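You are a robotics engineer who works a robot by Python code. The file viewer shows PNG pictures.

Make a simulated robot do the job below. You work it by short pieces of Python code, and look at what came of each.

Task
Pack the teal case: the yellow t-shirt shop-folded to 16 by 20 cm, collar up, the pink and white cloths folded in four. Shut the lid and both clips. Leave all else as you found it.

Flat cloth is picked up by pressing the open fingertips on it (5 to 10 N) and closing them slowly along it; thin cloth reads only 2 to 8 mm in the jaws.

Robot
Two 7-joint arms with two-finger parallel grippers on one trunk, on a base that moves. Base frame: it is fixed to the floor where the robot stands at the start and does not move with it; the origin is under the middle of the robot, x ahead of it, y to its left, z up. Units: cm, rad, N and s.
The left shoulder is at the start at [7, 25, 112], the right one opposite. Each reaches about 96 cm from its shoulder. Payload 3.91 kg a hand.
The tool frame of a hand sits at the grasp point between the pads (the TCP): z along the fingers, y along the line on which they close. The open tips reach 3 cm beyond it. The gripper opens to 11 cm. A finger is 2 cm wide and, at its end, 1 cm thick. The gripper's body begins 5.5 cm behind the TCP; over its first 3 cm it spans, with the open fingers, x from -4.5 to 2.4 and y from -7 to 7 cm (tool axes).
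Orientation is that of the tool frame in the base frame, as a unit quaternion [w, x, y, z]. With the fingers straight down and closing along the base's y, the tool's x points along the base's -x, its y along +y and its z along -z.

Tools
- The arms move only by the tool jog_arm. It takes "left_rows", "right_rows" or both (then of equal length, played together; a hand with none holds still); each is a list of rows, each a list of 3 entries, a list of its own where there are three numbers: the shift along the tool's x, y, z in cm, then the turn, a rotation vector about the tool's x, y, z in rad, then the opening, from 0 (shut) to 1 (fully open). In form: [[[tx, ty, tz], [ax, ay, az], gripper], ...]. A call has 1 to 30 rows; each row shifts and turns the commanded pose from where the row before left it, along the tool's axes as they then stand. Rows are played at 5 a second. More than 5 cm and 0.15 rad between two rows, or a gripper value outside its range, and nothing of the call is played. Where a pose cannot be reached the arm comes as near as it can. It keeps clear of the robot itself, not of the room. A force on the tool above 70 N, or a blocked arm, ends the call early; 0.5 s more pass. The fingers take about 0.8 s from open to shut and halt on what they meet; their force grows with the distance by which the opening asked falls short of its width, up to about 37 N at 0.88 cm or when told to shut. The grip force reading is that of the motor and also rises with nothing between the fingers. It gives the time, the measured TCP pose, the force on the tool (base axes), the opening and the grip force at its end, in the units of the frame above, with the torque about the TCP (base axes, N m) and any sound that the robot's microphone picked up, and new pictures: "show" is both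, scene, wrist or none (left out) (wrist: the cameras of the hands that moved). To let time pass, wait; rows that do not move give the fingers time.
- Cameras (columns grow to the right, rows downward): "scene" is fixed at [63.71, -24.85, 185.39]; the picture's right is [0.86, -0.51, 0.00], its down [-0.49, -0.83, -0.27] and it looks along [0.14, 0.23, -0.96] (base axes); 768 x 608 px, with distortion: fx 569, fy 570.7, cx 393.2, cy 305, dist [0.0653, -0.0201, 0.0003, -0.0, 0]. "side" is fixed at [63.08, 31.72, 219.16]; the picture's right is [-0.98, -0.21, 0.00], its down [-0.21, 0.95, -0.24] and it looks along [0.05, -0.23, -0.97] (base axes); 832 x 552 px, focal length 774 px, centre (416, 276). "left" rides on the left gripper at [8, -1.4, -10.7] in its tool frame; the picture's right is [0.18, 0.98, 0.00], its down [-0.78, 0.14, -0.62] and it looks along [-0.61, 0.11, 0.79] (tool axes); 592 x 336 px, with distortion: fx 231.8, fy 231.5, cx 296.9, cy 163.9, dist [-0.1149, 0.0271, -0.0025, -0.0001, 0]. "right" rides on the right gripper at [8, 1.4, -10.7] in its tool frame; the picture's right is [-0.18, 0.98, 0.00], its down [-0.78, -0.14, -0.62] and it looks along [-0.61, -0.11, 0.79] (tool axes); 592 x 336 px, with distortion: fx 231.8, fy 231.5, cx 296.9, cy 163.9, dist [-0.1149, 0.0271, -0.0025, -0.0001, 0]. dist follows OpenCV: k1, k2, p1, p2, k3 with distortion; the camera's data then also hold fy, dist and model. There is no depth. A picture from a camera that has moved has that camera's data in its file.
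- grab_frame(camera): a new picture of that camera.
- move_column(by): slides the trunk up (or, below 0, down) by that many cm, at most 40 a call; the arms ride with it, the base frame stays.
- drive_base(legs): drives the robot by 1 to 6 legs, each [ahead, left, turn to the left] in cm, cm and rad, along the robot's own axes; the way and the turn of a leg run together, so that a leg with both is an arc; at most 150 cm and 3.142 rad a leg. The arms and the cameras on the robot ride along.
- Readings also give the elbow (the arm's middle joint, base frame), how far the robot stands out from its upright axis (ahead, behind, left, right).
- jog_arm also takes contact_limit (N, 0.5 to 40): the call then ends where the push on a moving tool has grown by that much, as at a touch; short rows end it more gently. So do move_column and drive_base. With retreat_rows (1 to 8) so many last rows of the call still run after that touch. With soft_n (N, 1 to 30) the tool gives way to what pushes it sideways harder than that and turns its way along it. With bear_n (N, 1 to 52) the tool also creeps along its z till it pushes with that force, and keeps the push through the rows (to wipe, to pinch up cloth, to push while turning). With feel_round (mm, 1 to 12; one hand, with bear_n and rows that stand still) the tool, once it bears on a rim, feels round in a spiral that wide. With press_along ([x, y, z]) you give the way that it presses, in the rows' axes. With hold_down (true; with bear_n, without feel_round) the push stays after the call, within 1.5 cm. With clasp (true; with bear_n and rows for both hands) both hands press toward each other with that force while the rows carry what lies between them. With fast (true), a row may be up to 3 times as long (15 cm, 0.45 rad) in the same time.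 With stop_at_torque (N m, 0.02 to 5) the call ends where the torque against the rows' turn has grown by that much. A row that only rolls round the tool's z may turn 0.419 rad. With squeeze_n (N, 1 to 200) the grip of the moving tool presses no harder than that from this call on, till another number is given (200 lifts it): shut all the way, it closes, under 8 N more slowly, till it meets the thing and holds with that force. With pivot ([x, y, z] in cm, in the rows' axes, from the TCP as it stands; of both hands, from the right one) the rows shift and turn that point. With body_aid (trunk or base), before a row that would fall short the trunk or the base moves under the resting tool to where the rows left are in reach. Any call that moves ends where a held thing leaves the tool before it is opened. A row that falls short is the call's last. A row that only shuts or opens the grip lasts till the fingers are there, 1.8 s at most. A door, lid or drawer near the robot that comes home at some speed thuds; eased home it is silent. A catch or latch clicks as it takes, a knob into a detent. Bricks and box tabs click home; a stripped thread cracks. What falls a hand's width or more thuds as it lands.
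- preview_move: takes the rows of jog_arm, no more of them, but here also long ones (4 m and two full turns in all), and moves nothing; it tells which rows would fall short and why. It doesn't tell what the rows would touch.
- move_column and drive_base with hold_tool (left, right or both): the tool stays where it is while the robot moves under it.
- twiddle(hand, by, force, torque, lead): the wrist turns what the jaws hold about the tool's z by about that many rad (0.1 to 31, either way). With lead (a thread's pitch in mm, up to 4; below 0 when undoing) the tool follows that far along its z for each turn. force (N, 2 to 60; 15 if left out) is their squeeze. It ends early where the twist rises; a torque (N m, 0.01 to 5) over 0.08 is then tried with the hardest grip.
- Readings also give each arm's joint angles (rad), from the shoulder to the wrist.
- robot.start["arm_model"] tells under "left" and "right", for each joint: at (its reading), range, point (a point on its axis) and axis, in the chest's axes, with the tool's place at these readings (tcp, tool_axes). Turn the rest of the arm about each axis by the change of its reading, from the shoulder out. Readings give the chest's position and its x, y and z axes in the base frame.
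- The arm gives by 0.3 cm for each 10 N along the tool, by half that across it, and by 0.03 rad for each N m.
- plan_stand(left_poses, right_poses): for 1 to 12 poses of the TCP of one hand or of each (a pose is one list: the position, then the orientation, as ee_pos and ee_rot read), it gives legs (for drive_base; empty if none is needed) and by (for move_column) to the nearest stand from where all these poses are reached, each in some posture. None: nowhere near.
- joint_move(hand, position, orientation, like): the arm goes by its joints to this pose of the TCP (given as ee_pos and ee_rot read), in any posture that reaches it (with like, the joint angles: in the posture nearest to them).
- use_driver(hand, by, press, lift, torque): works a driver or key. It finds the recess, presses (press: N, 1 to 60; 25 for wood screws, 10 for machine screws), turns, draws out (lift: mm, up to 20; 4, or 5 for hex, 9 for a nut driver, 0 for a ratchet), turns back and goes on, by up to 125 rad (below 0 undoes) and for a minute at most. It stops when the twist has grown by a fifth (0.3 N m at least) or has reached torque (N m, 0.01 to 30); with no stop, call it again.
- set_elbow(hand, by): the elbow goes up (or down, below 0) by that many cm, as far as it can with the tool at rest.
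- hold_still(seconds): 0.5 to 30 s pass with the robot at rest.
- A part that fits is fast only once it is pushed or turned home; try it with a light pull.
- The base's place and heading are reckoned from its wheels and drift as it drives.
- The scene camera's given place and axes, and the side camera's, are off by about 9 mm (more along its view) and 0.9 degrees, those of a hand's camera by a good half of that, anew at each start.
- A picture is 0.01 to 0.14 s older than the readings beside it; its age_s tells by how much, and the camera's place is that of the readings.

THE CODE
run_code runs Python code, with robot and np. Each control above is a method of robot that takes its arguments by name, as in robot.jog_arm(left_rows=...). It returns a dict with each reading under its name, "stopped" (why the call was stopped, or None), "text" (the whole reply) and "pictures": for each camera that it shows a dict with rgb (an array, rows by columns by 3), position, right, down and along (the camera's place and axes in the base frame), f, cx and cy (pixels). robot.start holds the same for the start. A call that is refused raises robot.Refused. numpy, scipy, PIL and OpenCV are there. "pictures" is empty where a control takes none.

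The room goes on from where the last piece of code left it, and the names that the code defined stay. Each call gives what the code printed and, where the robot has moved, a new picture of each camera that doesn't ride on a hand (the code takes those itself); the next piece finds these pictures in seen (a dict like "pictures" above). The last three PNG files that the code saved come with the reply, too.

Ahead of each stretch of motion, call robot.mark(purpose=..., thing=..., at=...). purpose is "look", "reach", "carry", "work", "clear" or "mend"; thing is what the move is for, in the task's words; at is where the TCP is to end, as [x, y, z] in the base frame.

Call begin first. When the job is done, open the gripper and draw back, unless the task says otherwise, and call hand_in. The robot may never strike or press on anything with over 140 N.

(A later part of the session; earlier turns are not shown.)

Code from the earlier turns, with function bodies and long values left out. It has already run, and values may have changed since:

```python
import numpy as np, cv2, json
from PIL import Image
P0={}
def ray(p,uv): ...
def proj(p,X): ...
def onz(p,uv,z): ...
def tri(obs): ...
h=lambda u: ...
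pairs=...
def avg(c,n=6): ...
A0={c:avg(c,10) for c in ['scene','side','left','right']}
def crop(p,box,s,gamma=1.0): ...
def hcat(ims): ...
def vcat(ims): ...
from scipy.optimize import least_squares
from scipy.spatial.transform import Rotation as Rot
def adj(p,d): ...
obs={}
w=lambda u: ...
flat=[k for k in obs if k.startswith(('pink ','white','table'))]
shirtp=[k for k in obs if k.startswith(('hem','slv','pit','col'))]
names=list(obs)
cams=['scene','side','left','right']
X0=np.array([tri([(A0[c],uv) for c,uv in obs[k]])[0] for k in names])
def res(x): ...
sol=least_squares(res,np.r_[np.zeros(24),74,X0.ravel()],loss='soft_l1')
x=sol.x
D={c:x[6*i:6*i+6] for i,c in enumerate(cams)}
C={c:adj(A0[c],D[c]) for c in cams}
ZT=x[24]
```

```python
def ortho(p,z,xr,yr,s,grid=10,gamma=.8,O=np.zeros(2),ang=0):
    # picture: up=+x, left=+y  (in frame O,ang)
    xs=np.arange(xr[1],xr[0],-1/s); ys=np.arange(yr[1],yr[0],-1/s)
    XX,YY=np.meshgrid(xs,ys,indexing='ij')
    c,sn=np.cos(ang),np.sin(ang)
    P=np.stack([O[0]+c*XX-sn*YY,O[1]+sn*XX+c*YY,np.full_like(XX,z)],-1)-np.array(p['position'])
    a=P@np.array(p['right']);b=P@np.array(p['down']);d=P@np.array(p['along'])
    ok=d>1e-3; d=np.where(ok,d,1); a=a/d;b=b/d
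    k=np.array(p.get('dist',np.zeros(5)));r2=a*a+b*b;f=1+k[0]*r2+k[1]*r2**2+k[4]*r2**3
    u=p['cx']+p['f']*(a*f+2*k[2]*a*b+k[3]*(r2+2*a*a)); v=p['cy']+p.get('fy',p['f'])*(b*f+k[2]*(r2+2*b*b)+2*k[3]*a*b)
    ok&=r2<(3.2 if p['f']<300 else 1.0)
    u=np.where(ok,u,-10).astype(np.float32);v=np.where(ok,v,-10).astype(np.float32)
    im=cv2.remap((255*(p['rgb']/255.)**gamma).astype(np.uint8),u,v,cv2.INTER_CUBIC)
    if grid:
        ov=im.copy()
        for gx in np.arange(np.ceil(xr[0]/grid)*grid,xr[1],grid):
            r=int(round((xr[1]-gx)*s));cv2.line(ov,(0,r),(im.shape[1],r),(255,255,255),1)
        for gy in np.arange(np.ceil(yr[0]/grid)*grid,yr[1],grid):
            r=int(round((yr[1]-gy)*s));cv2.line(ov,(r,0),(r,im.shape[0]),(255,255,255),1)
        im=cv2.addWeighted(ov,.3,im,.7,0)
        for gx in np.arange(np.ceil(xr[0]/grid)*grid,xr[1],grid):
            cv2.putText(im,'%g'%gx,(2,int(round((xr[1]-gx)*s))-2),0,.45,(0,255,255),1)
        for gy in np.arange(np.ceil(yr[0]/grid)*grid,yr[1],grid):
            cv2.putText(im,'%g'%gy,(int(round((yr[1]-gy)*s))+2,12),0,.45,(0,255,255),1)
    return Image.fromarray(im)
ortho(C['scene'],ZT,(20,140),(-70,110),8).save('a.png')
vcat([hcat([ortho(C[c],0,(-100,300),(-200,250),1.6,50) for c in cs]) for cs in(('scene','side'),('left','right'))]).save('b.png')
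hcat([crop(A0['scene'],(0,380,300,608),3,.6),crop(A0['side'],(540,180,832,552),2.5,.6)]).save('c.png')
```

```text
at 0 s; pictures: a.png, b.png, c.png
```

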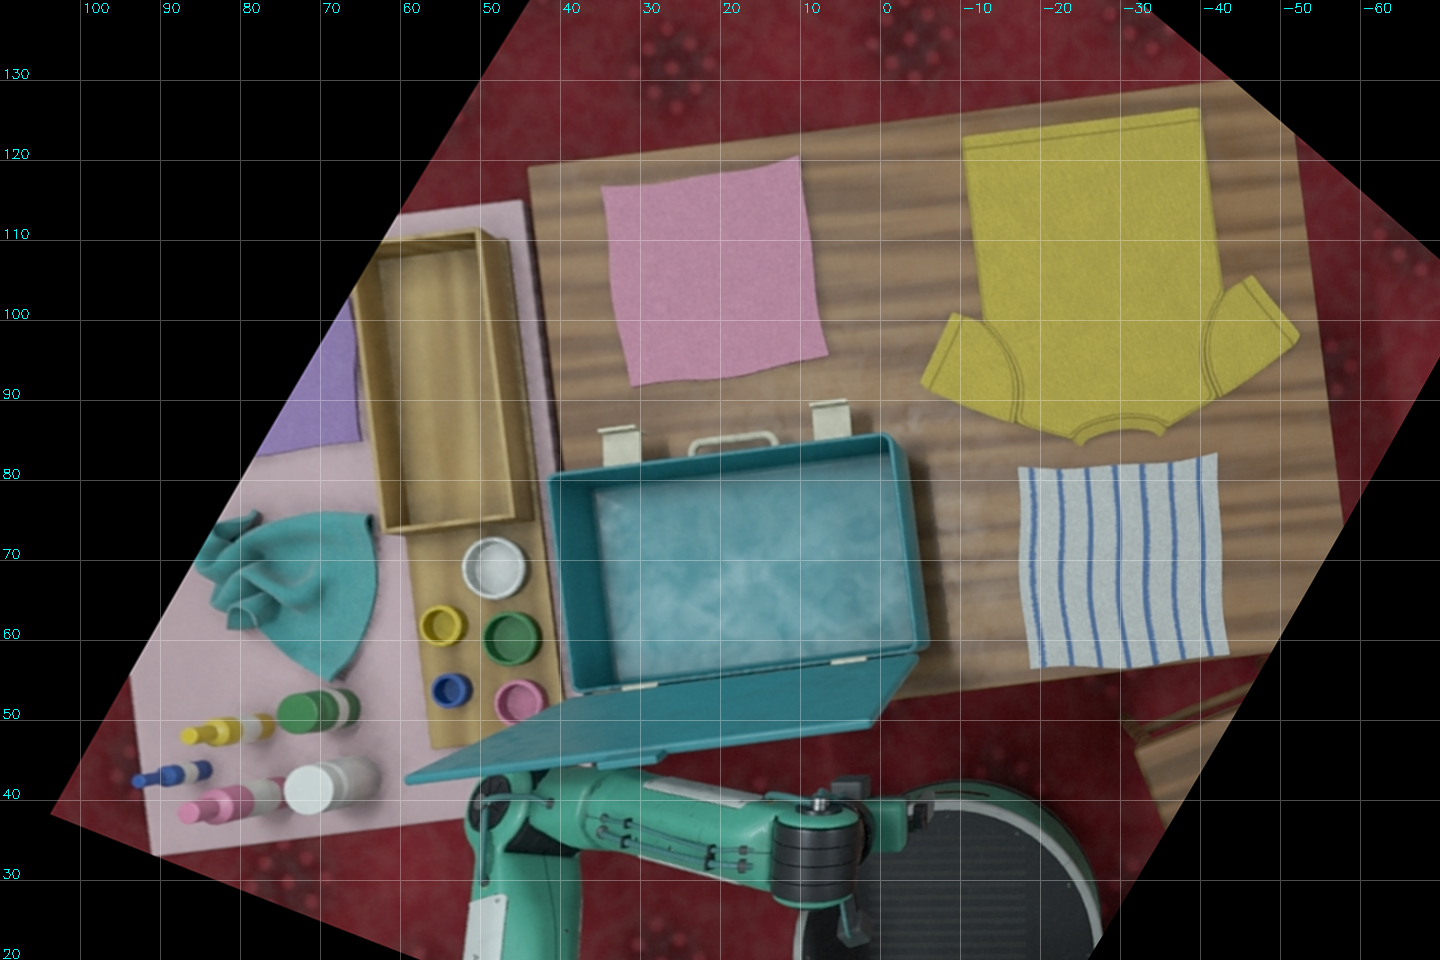

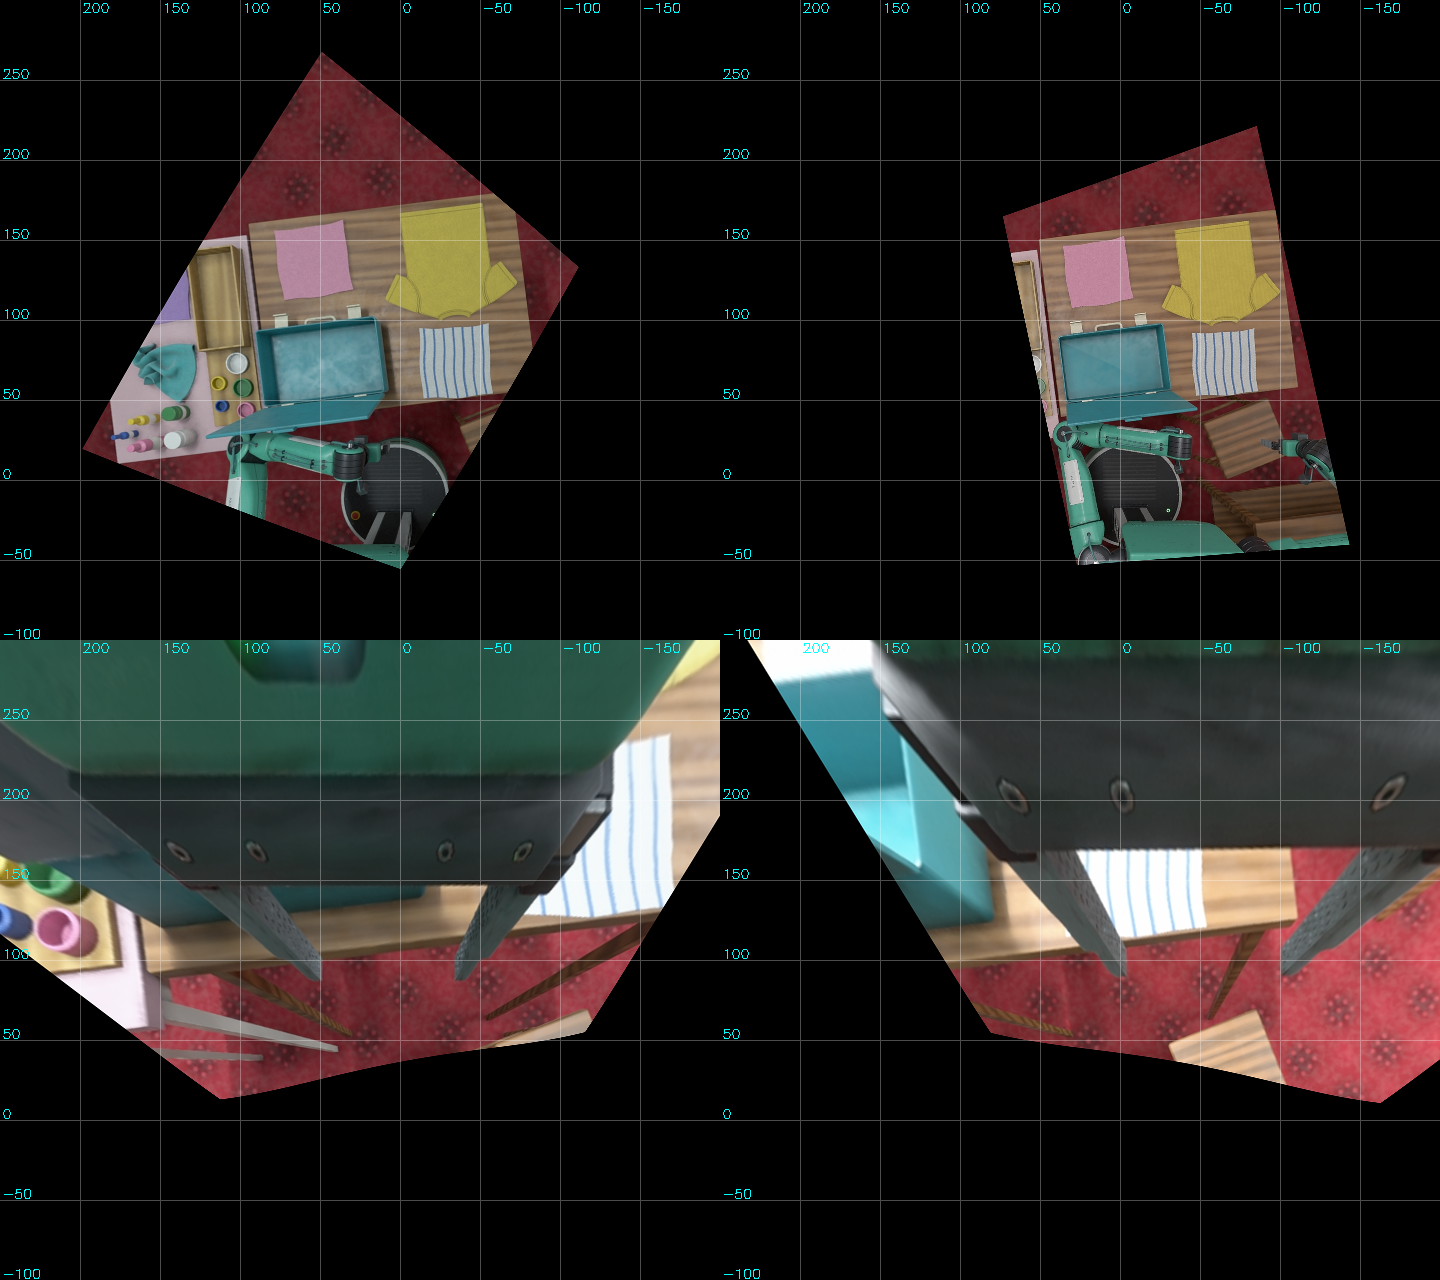

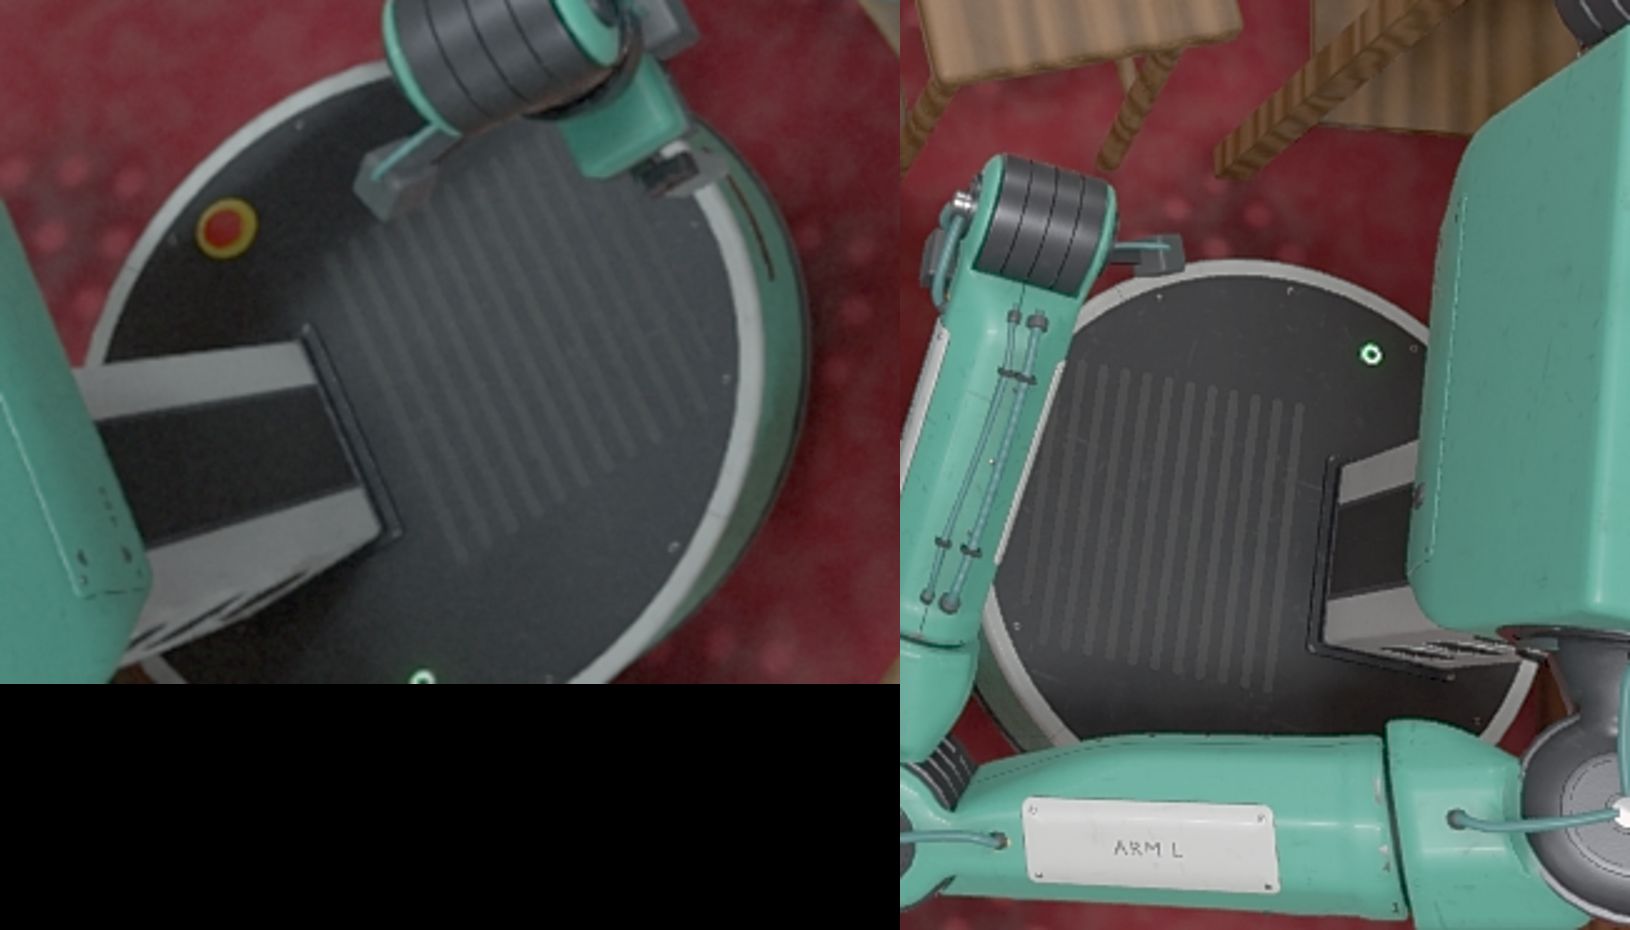

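```python
from scipy.spatial.transform import Slerp
AM=robot.start['arm_model']
def q2R(q): return Rot.from_quat([q[1],q[2],q[3],q[0]]).as_matrix()
def R2q(R):
    q=Rot.from_matrix(R).as_quat(); return [float(q[3]),float(q[0]),float(q[1]),float(q[2])]
def rv(v): return Rot.from_rotvec(np.array(v,float)).as_matrix()
def Rz(a): return rv([0,0,a])
RD=np.diag([-1.,1,-1])
def fk(hand,q):
    m=AM[hand];R=np.eye(3);t=np.zeros(3);pts=[];ax=[]
    for i in range(7):
        p=np.array(m['point'][i]);a=np.array(m['axis'][i]);a=a/np.linalg.norm(a)
        pts.append(R@p+t);ax.append(R@a)
        Ri,_=cv2.Rodrigues(a*(q[i]-m['at'][i])); t=R@(p-Ri@p)+t; R=R@Ri
    return R@np.array(m['tcp'])+t, R@np.array(m['tool_axes']).T, np.array(pts), np.array(ax)
def ik(hand,p,R,q0,elb=None,we=0.02,it=200):
    m=AM[hand];lo,hi=np.array(m['range']).T;q=np.array(q0,float)
    def f(q):
        P,Q,pts,ax=fk(hand,q)
        r=list(P-p)+list(20*Rot.from_matrix(R.T@Q).as_rotvec())+list(0.03*(q-q0))
        if elb is not None: r+=list(we*(pts[3]-elb))
        return r
    s=least_squares(f,np.clip(q,lo+.021,hi-.021),bounds=(lo+.02,hi-.02),max_nfev=it)
    return s.x,np.linalg.norm(s.fun[:6])
S=dict(robot.start)
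def chest(s=None):
    s=s or S
    return np.array(s['chest position']),np.array(s['chest axes']).T
for hd in('left','right'):
    P,Q,pts,ax=fk(hd,S[hd+'_joint angles']);c,A=chest();print(hd,(A@P+c).round(2),S[hd+'_ee_pos'],(A@pts[3]+c).round(1))
    P,Q,pts,ax=fk(hd,np.zeros(7));print(P.round(1),Q.round(2),pts.round(1),ax.round(2))
qd=R2q(Rz(np.pi+.124)@RD)
print(robot.plan_stand(left_poses=[[98,-50,82]+qd,[94,-20,82]+qd],right_poses=[[125,-39,82]+qd,[122,-12,82]+qd])['text'])
qd0=R2q(Rz(.124)@RD)
print(robot.plan_stand(left_poses=[[98,-50,82]+qd0,[94,-8,82]+qd0],right_poses=[[125,-39,82]+qd0,[122,-12,82]+qd0])['text'])
print(robot.plan_stand(left_poses=[[116,33,82]+qd0,[93,30,82]+qd0],right_poses=[[119,11,82]+qd0,[96,8,82]+qd0])['text'])
for nm,uv in dict(w1=(20,695),w2=(85,678),w3=(105,660)).items(): print(nm,onz(C['left'],w(uv),0).round(0))
for nm,uv in dict(w1=(0,1632-840),w2=(185,1605-840),r=(1400,1530-840),r2=(1420,1610-840)).items(): print(nm,onz(C['right'],w(uv),0).round(0))
for nm,uv in dict(c1=(205,990),c2=(255,1110)).items(): print(nm,tri([(C['scene'],h(uv)),(C['side'],h(dict(c1=(1418,878),c2=(1428,735))[nm]))]))
```

```text
left [42.45 -1.53 92.2 ] [42.73, -1.68, 92.06] [43.  32.2 95.9]
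[  7.  25. -96.] [[-1. -0.  0.]
 [-0.  1. -0.]
 [-0. -0. -1.]] [[  6.7  17.6   0. ]
 [  6.7  25.2   0. ]
 [  6.7  25.2 -12. ]
 [  8.8  25.1 -40. ]
 [  6.8  25.1 -51.8]
 [  6.9  25.1 -77. ]
 [  6.9  25.1 -82.5]] [[ 0. -1.  0.]
 [ 1.  0.  0.]
 [-0.  0.  1.]
 [ 0. -1.  0.]
 [-0.  0.  1.]
 [ 0. -1.  0.]
 [-0.  0.  1.]]
right [ 40.65 -40.4   99.6 ] [41.01, -40.55, 99.41] [ 13.1 -64.6 113. ]
[  6.9 -25.  -95.9] [[-1. -0.  0.]
 [-0.  1. -0.]
 [-0. -0. -1.]] [[  6.7 -17.3   0.1]
 [  6.7 -24.8   0.1]
 [  6.7 -24.8 -11.9]
 [  8.8 -24.9 -39.9]
 [  6.8 -24.9 -51.7]
 [  6.9 -24.9 -76.9]
 [  6.9 -24.9 -82.4]] [[ 0. -1.  0.]
 [-1. -0. -0.]
 [ 0. -0. -1.]
 [ 0. -1.  0.]
 [ 0. -0. -1.]
 [ 0. -1.  0.]
 [ 0. -0. -1.]]
legs: [[90.0, -75.0, 0.0], [0.0, 0.0, 1.571]]
by: 0.0
legs: [[105.0, -75.0, 0.0], [0.0, 0.0, 1.571]]
by: 0.0
legs: None
by: None
w1 [[ 336. -281.    0.]]
w2 [[ 312. -242.    0.]]
w3 [[ 291. -223.    0.]]
w1 [[ 357. -610.   -0.]]
w2 [[ 333. -443.    0.]]
r [[347. 228.   0.]]
r2 [[477. 310.  -0.]]
c1 (array([-7.50584494,  7.8043747 , 26.14316401]), [np.float64(0.03828155093604986), np.float64(0.03828155093603856)])
c2 (array([-5.48432749, -9.20420331, 30.25759936]), [np.float64(0.21887471882361745), np.float64(0.21887471882362167)])
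at 0 s; pictures: scene, side
```

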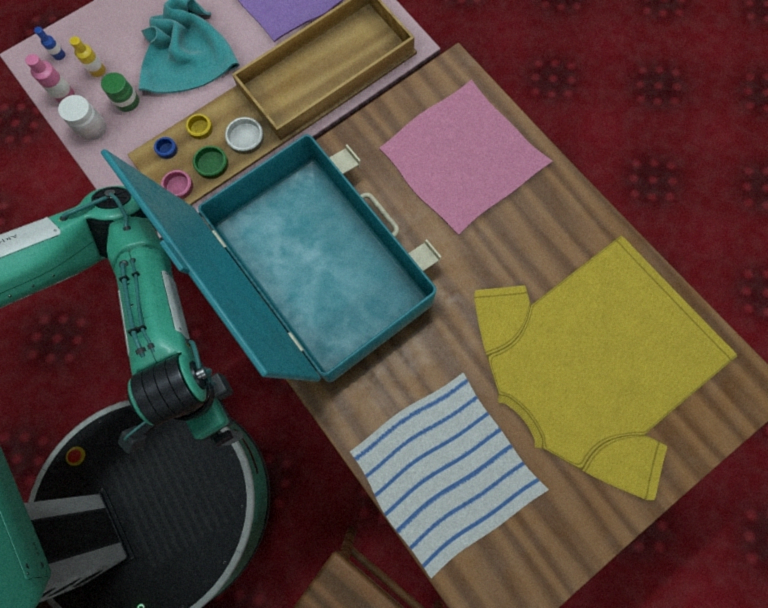

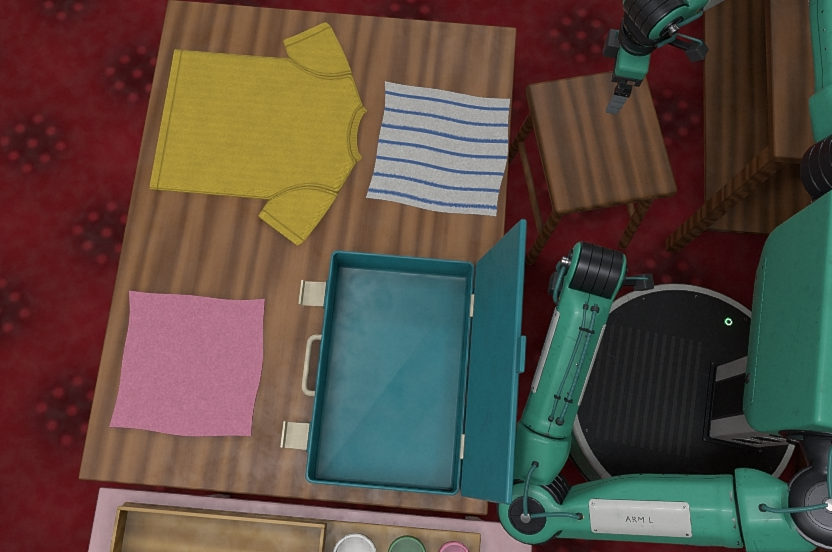

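```python
def segdist(a,b,P):
    d=b-a;t=np.clip(((P-a)@d)/(d@d),0,1);return np.linalg.norm(a+t[:,None]*d-P,axis=1).min()
g=np.linspace(0,1,15)
hl,hr,tl,tr=map(np.array,[(54.3,32.8,87.8),(59.1,-6.6,87.8),(48.9,32.4,112.6),(53.6,-7.1,112.5)])
LID=np.array([(hl*(1-a)+hr*a)*(1-b)+(tl*(1-a)+tr*a)*b for a in g for b in g])
BOT=np.array([(42,64,88),(39,76,94),(43.5,85,90),(49,77,92),(51.5,68,87)],float)
def clear(hd,q,OB,c=None,A=None):
    if c is None:c,A=chest()
    P,Q,pts,ax=fk(hd,q);W=pts@A.T+c;T=A@P+c
    return [round(v,1) for v in(segdist(W[1],W[3],OB),segdist(W[3],W[5],OB),segdist(W[5],T,OB))],W[3].round(0),T.round(0)
c,A=chest();q0=np.array(S['left_joint angles'])
Rl=rv([np.radians(25),0,0])@Rz(np.radians(90))@RD
pl=np.array([40,36,100.])
q1,e=ik('left',A.T@(pl-c),A.T@Rl,q0,elb=np.array([12,40,0]),we=.03);print(q1.round(2),e)
for t in np.linspace(0,1,9):
    q=q0+(q1-q0)*t;print(round(t,2),clear('left',q,LID),clear('left',q,BOT)[0])
```

```text
[ 1.84  1.18 -1.69  2.35  1.55 -1.99  2.7 ] 0.00424974157889091
0.0 ([np.float64(9.4), np.float64(9.4), np.float64(10.7)], array([43., 32., 96.]), array([42., -2., 92.])) [np.float64(32.8), np.float64(32.8), np.float64(65.7)]
0.12 ([np.float64(9.5), np.float64(8.1), np.float64(9.6)], array([43., 37., 99.]), array([44.,  4., 93.])) [np.float64(29.5), np.float64(29.5), np.float64(60.7)]
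0.25 ([np.float64(12.1), np.float64(7.6), np.float64(8.5)], array([ 42.,  41., 103.]), array([45.,  9., 93.])) [np.float64(27.3), np.float64(27.3), np.float64(55.6)]
0.38 ([np.float64(15.8), np.float64(7.5), np.float64(7.6)], array([ 41.,  45., 106.]), array([46., 14., 94.])) [np.float64(26.2), np.float64(26.2), np.float64(50.6)]
0.5 ([np.float64(19.9), np.float64(7.2), np.float64(7.0)], array([ 39.,  49., 109.]), array([46., 19., 96.])) [np.float64(26.2), np.float64(26.2), np.float64(45.8)]
0.62 ([np.float64(23.9), np.float64(7.4), np.float64(6.7)], array([ 36.,  53., 112.]), array([45., 24., 97.])) [np.float64(27.3), np.float64(27.3), np.float64(41.2)]
0.75 ([np.float64(28.0), np.float64(8.0), np.float64(7.0)], array([ 32.,  56., 114.]), array([44., 29., 98.])) [np.float64(29.1), np.float64(29.1), np.float64(37.0)]
0.88 ([np.float64(31.8), np.float64(9.1), np.float64(7.8)], array([ 28.,  59., 116.]), array([42., 33., 99.])) [np.float64(29.7), np.float64(29.7), np.float64(33.4)]
1.0 ([np.float64(35.0), np.float64(10.4), np.float64(9.1)], array([ 24.,  61., 116.]), array([ 40.,  36., 100.])) [np.float64(30.8), np.float64(30.8), np.float64(30.5)]
at 0 s; pictures: none, as the robot has not moved
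```

```python
def upd(r,show=True):
    global S
    S={**S,**{k:v for k,v in r.items() if k!='pictures'}}
    if show:
        print('t',r.get('time_s'),'stopped:',r.get('stopped'),'base',S['robot x, y, heading'],'chest z',S['chest position'][2])
        for hd in('left','right'):
            print(' ',hd,S[hd+'_ee_pos'],S[hd+'_ee_rot'],'F',S[hd+'_contact_force'],'op',S[hd+'_opening'],'gf',S[hd+'_grasp_force'],'q',np.round(S[hd+'_joint angles'],2).tolist(),'el',S[hd+'_elbow'])
        known=('time_s','left_','right_','trunk travel','robot x','stands out','chest ')
        for l in r['text'].split('\n'):
            if not l.startswith(known): print('  >',l)
    return r
def pose(hd): return np.array(S[hd+'_ee_pos'],float),q2R(S[hd+'_ee_rot'])
def torows(p,R,wps):
    rows=[]
    for P,Q,g in wps:
        rows.append([[round(float(v),4) for v in R.T@(P-p)],[round(float(v),5) for v in Rot.from_matrix(R.T@Q).as_rotvec()],float(np.clip(g,0,1))]);p,R=P,Q
    return rows
def ease(n):
    t=np.arange(1,n+1)/n; return 0.35*t+0.65*(0.5-0.5*np.cos(np.pi*t))
robot.mark(purpose='reach',thing='yellow t-shirt (go round to the free side of the table)',at=[33.7,8.3,106])
r=upd(robot.drive_base(legs=[[-9,10,0]]))
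r=upd(robot.move_column(by=14))
```

```text
t 5.8 stopped: stopped in leg 1: the robot was blocked (the scanner: something stands in the base's way); the commanded pose is now the measured one base [-7.18, 8.42, 0.004] chest z 111.94
  left [35.06, 7.0, 92.04] [0.003, -0.003, 1.0, 0.001] F [-0.2, 0.0, 0.3] op 11.0 gf 0.0 q [1.13, 0.23, -1.16, 2.03, 1.28, -2.01, 1.65] el [35.3, 40.87, 95.92]
  right [33.44, -31.95, 99.41] [-0.001, -0.002, 1.0, 0.003] F [0.5, 0.4, 0.2] op 11.0 gf 0.0 q [1.72, 1.47, -1.53, 2.23, -1.44, 1.71, -2.37] el [5.59, -56.01, 112.98]
  > stops so far: 1
  > stopped in leg 1: the robot was blocked (the scanner: something stands in the base's way); the commanded pose is now the measured one
t 8.1 stopped: None base [-7.18, 8.42, 0.004] chest z 125.96
  left [35.14, 6.96, 105.94] [0.002, -0.003, 1.0, 0.002] F [0.0, 0.1, 0.0] op 11.0 gf 0.0 q [1.13, 0.23, -1.16, 2.03, 1.28, -2.01, 1.65] el [35.21, 40.9, 109.79]
  right [33.49, -31.99, 113.29] [-0.001, -0.002, 1.0, 0.003] F [0.1, 0.1, 0.2] op 11.0 gf 0.1 q [1.71, 1.47, -1.52, 2.23, -1.44, 1.71, -2.37] el [5.5, -55.98, 127.0]
  > stops so far: 1
at 8 s; pictures: scene, side
```

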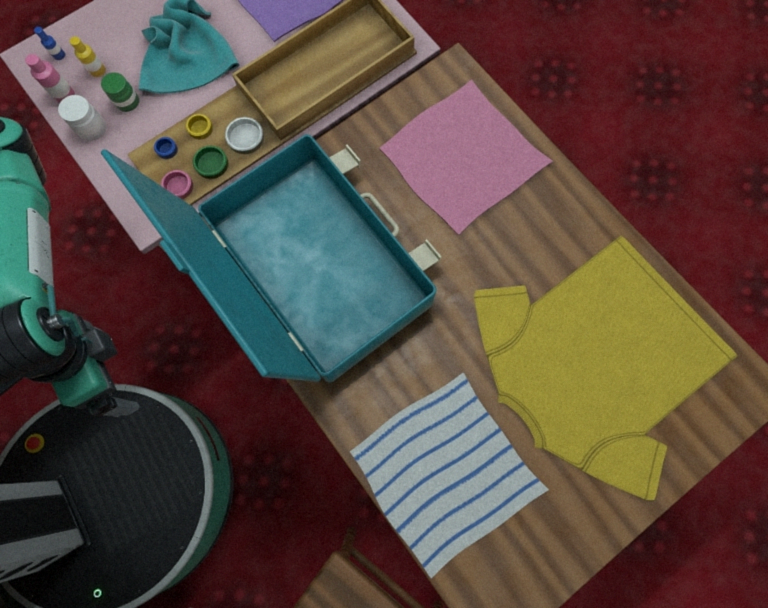

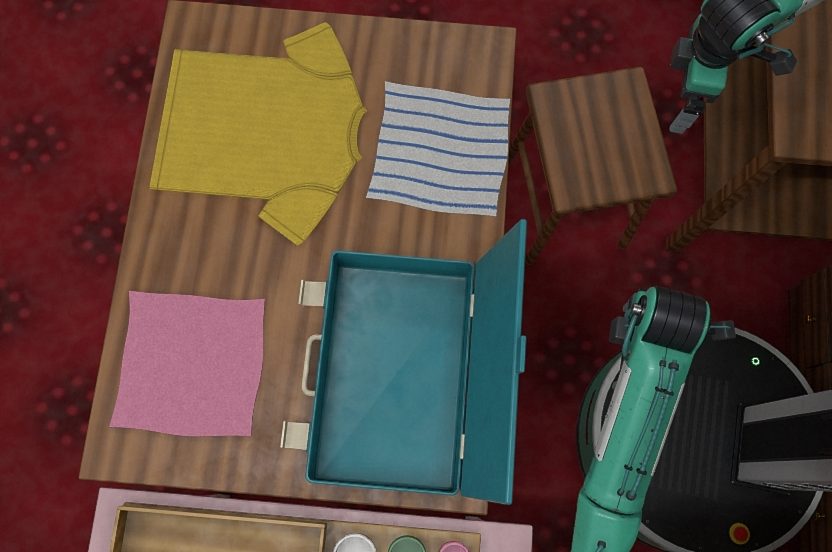

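```python
c,A=chest();q0=np.array(S['left_joint angles'])
Rl=rv([np.radians(22),0,0])@Rz(np.radians(100))@RD
pl=np.array([30,45,108.])
q1,e=ik('left',A.T@(pl-c),A.T@Rl,q0,elb=np.array([20,52,3]),we=.03);print(q1.round(2),e)
for t in np.linspace(0,1,6):
    q=q0+(q1-q0)*t;print(round(t,2),clear('left',q,LID))
def line(p,R,P,Q,g0,g1,n):
    s=ease(n);w=Rot.from_matrix(R.T@Q).as_rotvec()
    return [(p+(P-p)*t,R@rv(w*t),g0+(g1-g0)*t) for t in s]
p,R=pose('left')
rows=torows(p,R,line(p,R,pl,Rl,1,1,18))
print(max(np.linalg.norm(r[0]) for r in rows),max(np.linalg.norm(r[1]) for r in rows))
print(robot.preview_move(left_rows=rows)['text'])
a=avg('side',8);crop(a,(640,100,832,552),3,.45).save('a.png')
```

```text
[ 1.9   1.24 -1.95  2.42  1.44 -1.8   2.9 ] 0.0048572957392729104
0.0 ([np.float64(16.3), np.float64(13.8), np.float64(17.0)], array([ 35.,  41., 110.]), array([ 35.,   7., 106.]))
0.2 ([np.float64(21.5), np.float64(15.4), np.float64(14.5)], array([ 35.,  49., 116.]), array([ 37.,  15., 106.]))
0.4 ([np.float64(29.9), np.float64(18.0), np.float64(12.7)], array([ 32.,  56., 122.]), array([ 38.,  24., 106.]))
0.6 ([np.float64(38.4), np.float64(19.1), np.float64(12.5)], array([ 28.,  62., 126.]), array([ 37.,  33., 107.]))
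0.8 ([np.float64(44.9), np.float64(20.3), np.float64(15.9)], array([ 21.,  67., 129.]), array([ 34.,  40., 108.]))
1.0 ([np.float64(49.1), np.float64(23.6), np.float64(21.4)], array([ 14.,  71., 130.]), array([ 30.,  45., 108.]))
2.916921615333535 0.13421284402023526
every row is in reach
at 8 s; pictures: scene, side, a.png
```

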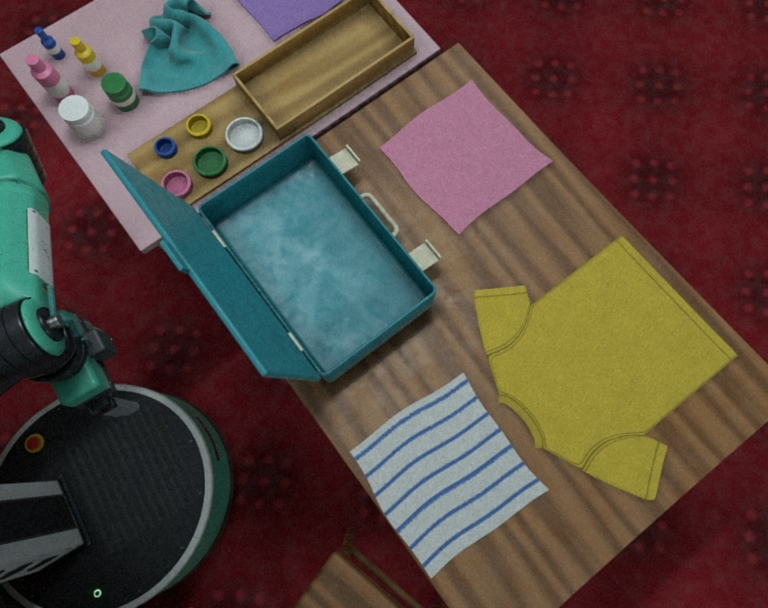

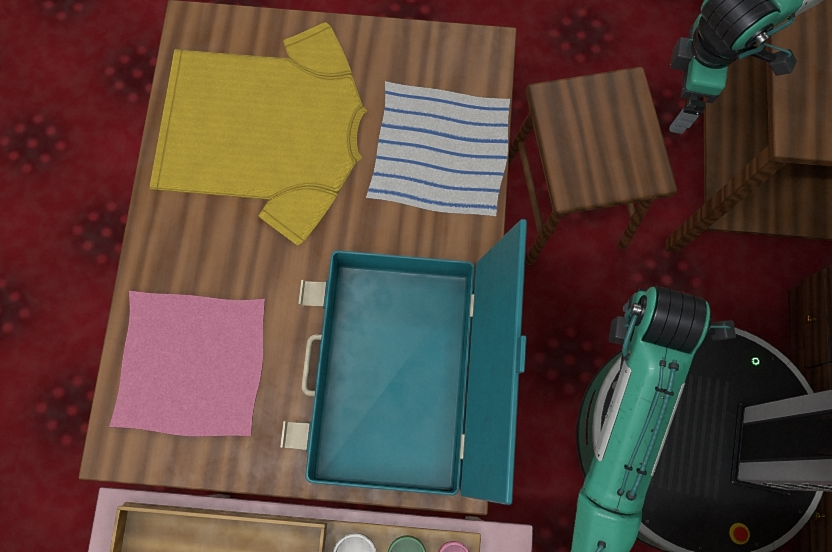

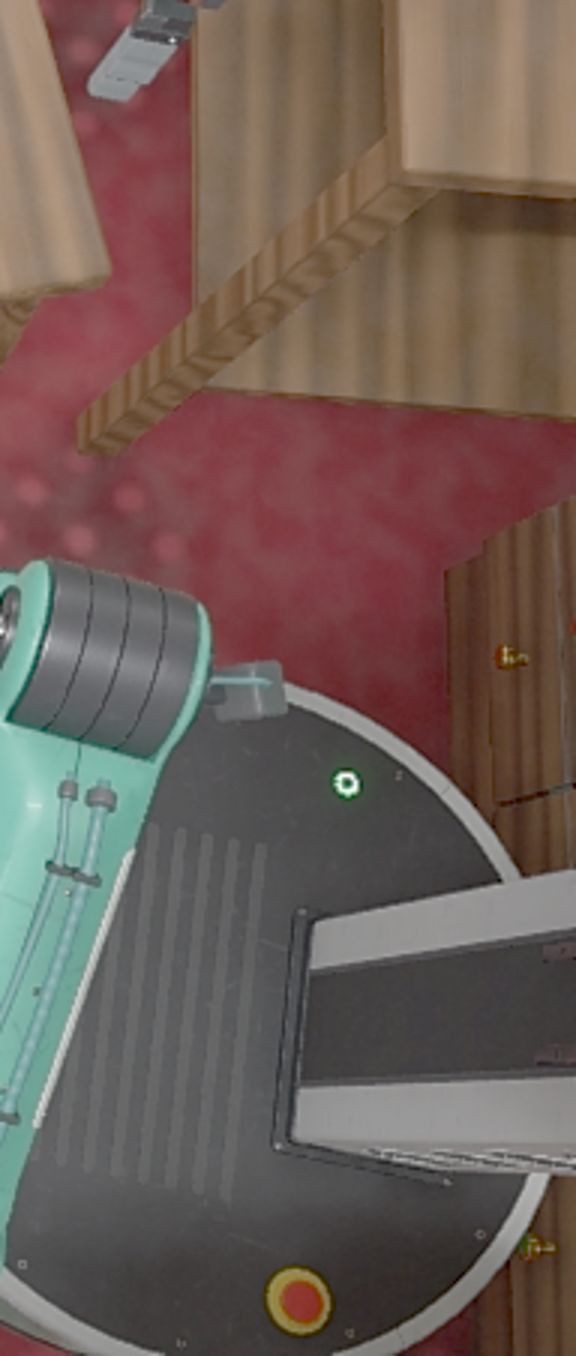

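```python
Rl=rv([np.radians(22),0,0])@Rz(np.radians(92))@RD
pl=np.array([30,46,108.])
p,R=pose('left')
rows=torows(p,R,line(p,R,pl,Rl,1,1,16))
print(max(np.linalg.norm(r[0]) for r in rows),max(np.linalg.norm(r[1]) for r in rows))
robot.mark(purpose='look',thing='the way round the tables',at=pl.tolist())
r=upd(robot.jog_arm(left_rows=rows))
L=avg('left',4)
crop(L,(0,0,592,336),2.5,.7).rotate(180).save('a.png')
ortho(L,0,(-150,250),(0,400),3,25).save('b.png')
```

```text
3.362646722449446 0.13931643693405313
t 12.2 stopped: None base [-7.18, 8.42, 0.004] chest z 125.93
  left [29.85, 46.08, 108.03] [-0.137, 0.705, -0.684, -0.13] F [-0.1, 0.1, 0.2] op 11.0 gf 0.1 q [1.61, 1.3, -1.62, 2.43, 1.4, -1.9, 2.7] el [11.79, 71.61, 126.41]
  right [33.45, -31.85, 113.41] [-0.001, -0.002, 1.0, 0.002] F [0.2, -0.1, 0.1] op 11.0 gf 0.1 q [1.71, 1.47, -1.52, 2.22, -1.44, 1.71, -2.37] el [5.59, -56.0, 126.89]
  > left joints allow a turn about the tool's z of: [5.585, -0.175]
  > stops so far: 1
at 12 s; pictures: scene, side, a.png, b.png
```

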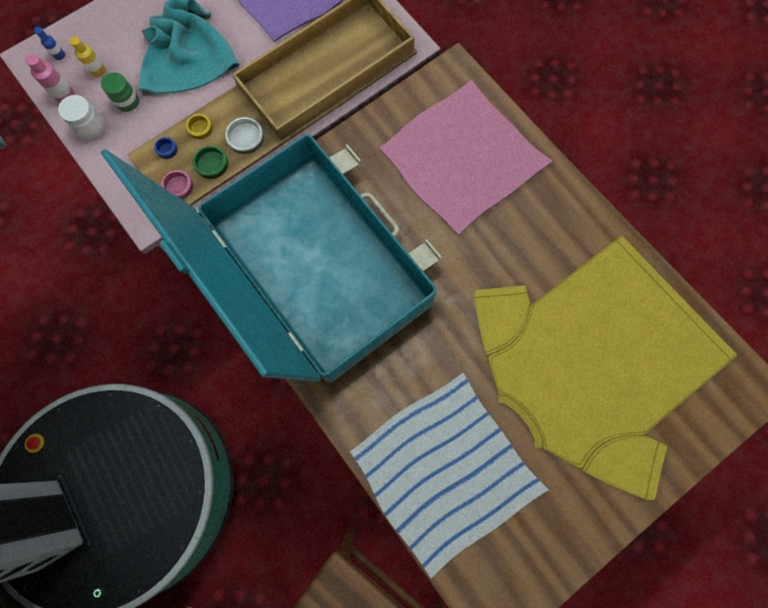

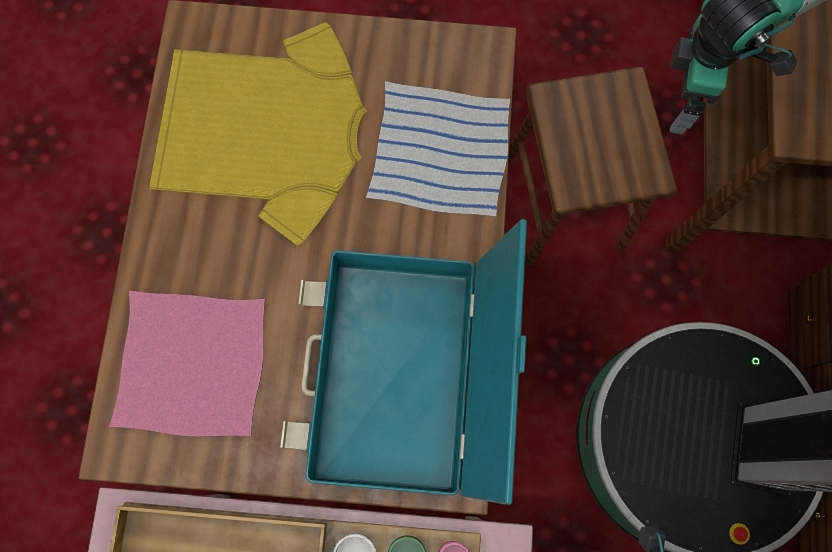

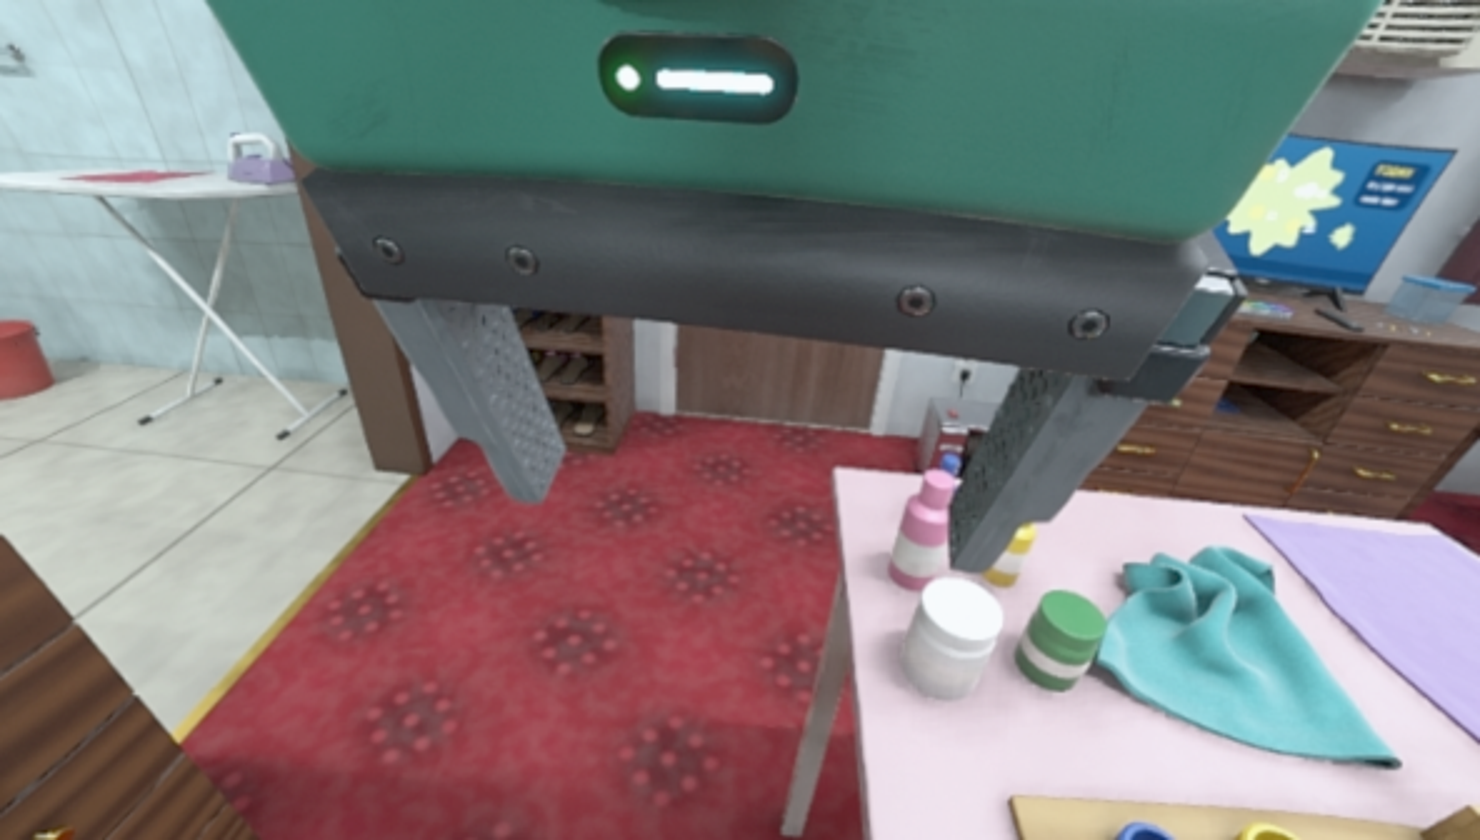

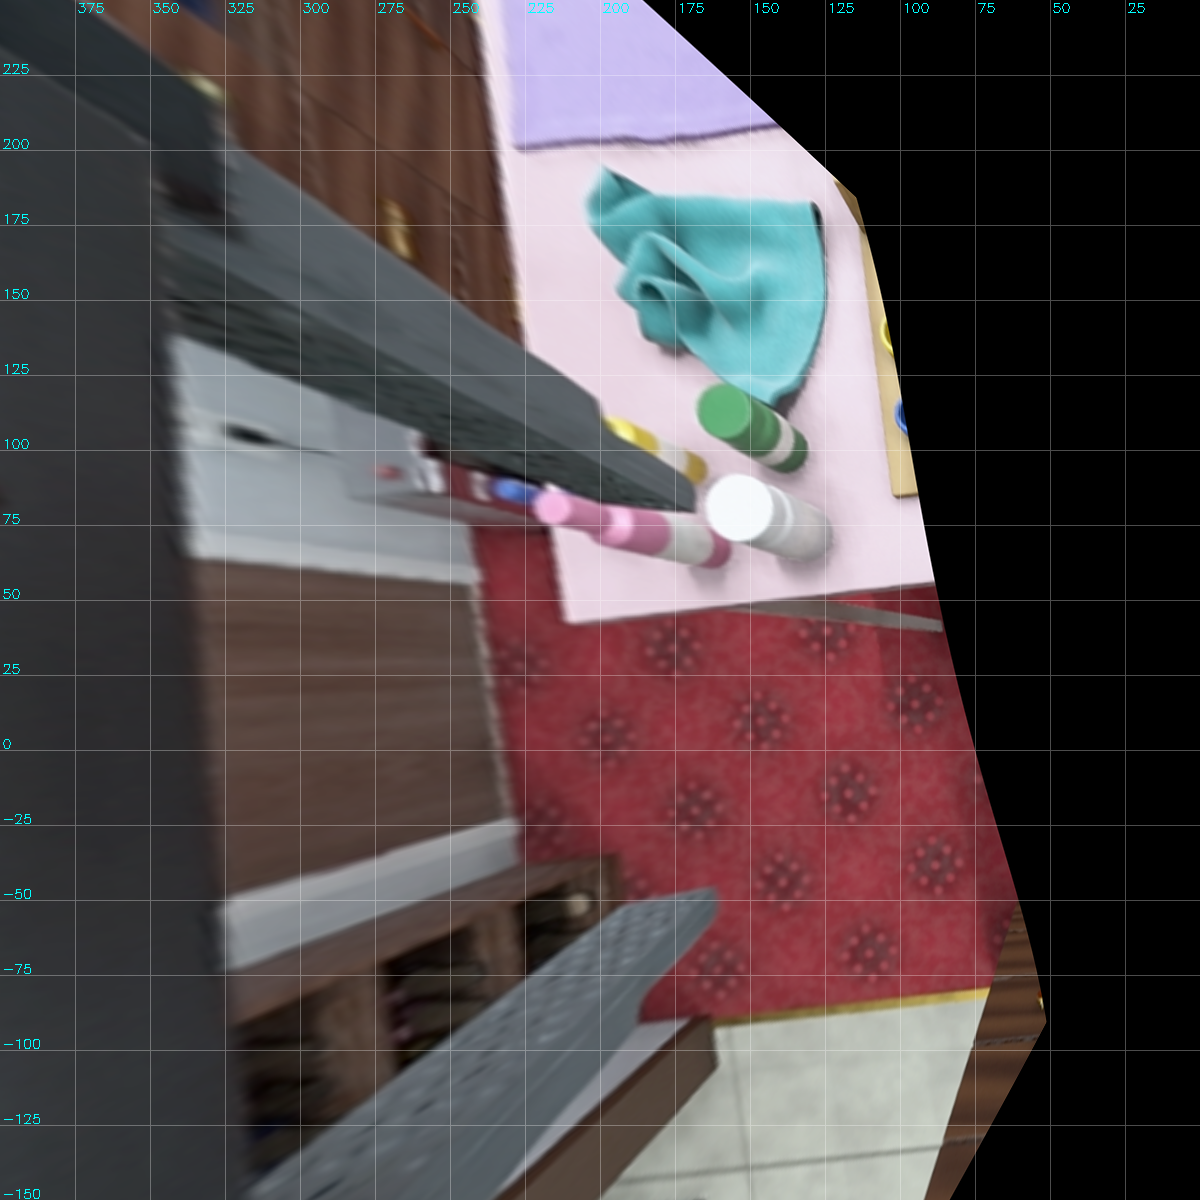

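```python
robot.mark(purpose='reach',thing='yellow t-shirt (go round to the free side of the table)',at=[80,122,108])
r=upd(robot.drive_base(legs=[[0,92,0],[0,75,-1.45]]))
L=avg('left',4)
crop(L,(0,0,592,336),2.5,.7).rotate(180).save('a.png')
ortho(L,0,(50,400),(-100,300),3,25).save('b.png')
```

```text
t 21.1 stopped: None base [34.96, 151.88, -1.376] chest z 125.91
  left [78.82, 122.37, 108.05] [0.189, -0.11, 0.976, 0.013] F [0.4, 0.0, 0.2] op 11.0 gf 0.2 q [1.61, 1.3, -1.62, 2.43, 1.4, -1.9, 2.7] el [100.29, 144.99, 126.41]
  right [2.95, 103.84, 113.49] [0.0, 0.634, 0.773, 0.002] F [0.0, 0.0, 0.2] op 11.0 gf 0.0 q [1.71, 1.47, -1.52, 2.22, -1.44, 1.71, -2.37] el [-26.1, 126.52, 126.89]
  > stops so far: 1
  > cut short: leg 2
at 21 s; pictures: scene, side, a.png, b.png
```

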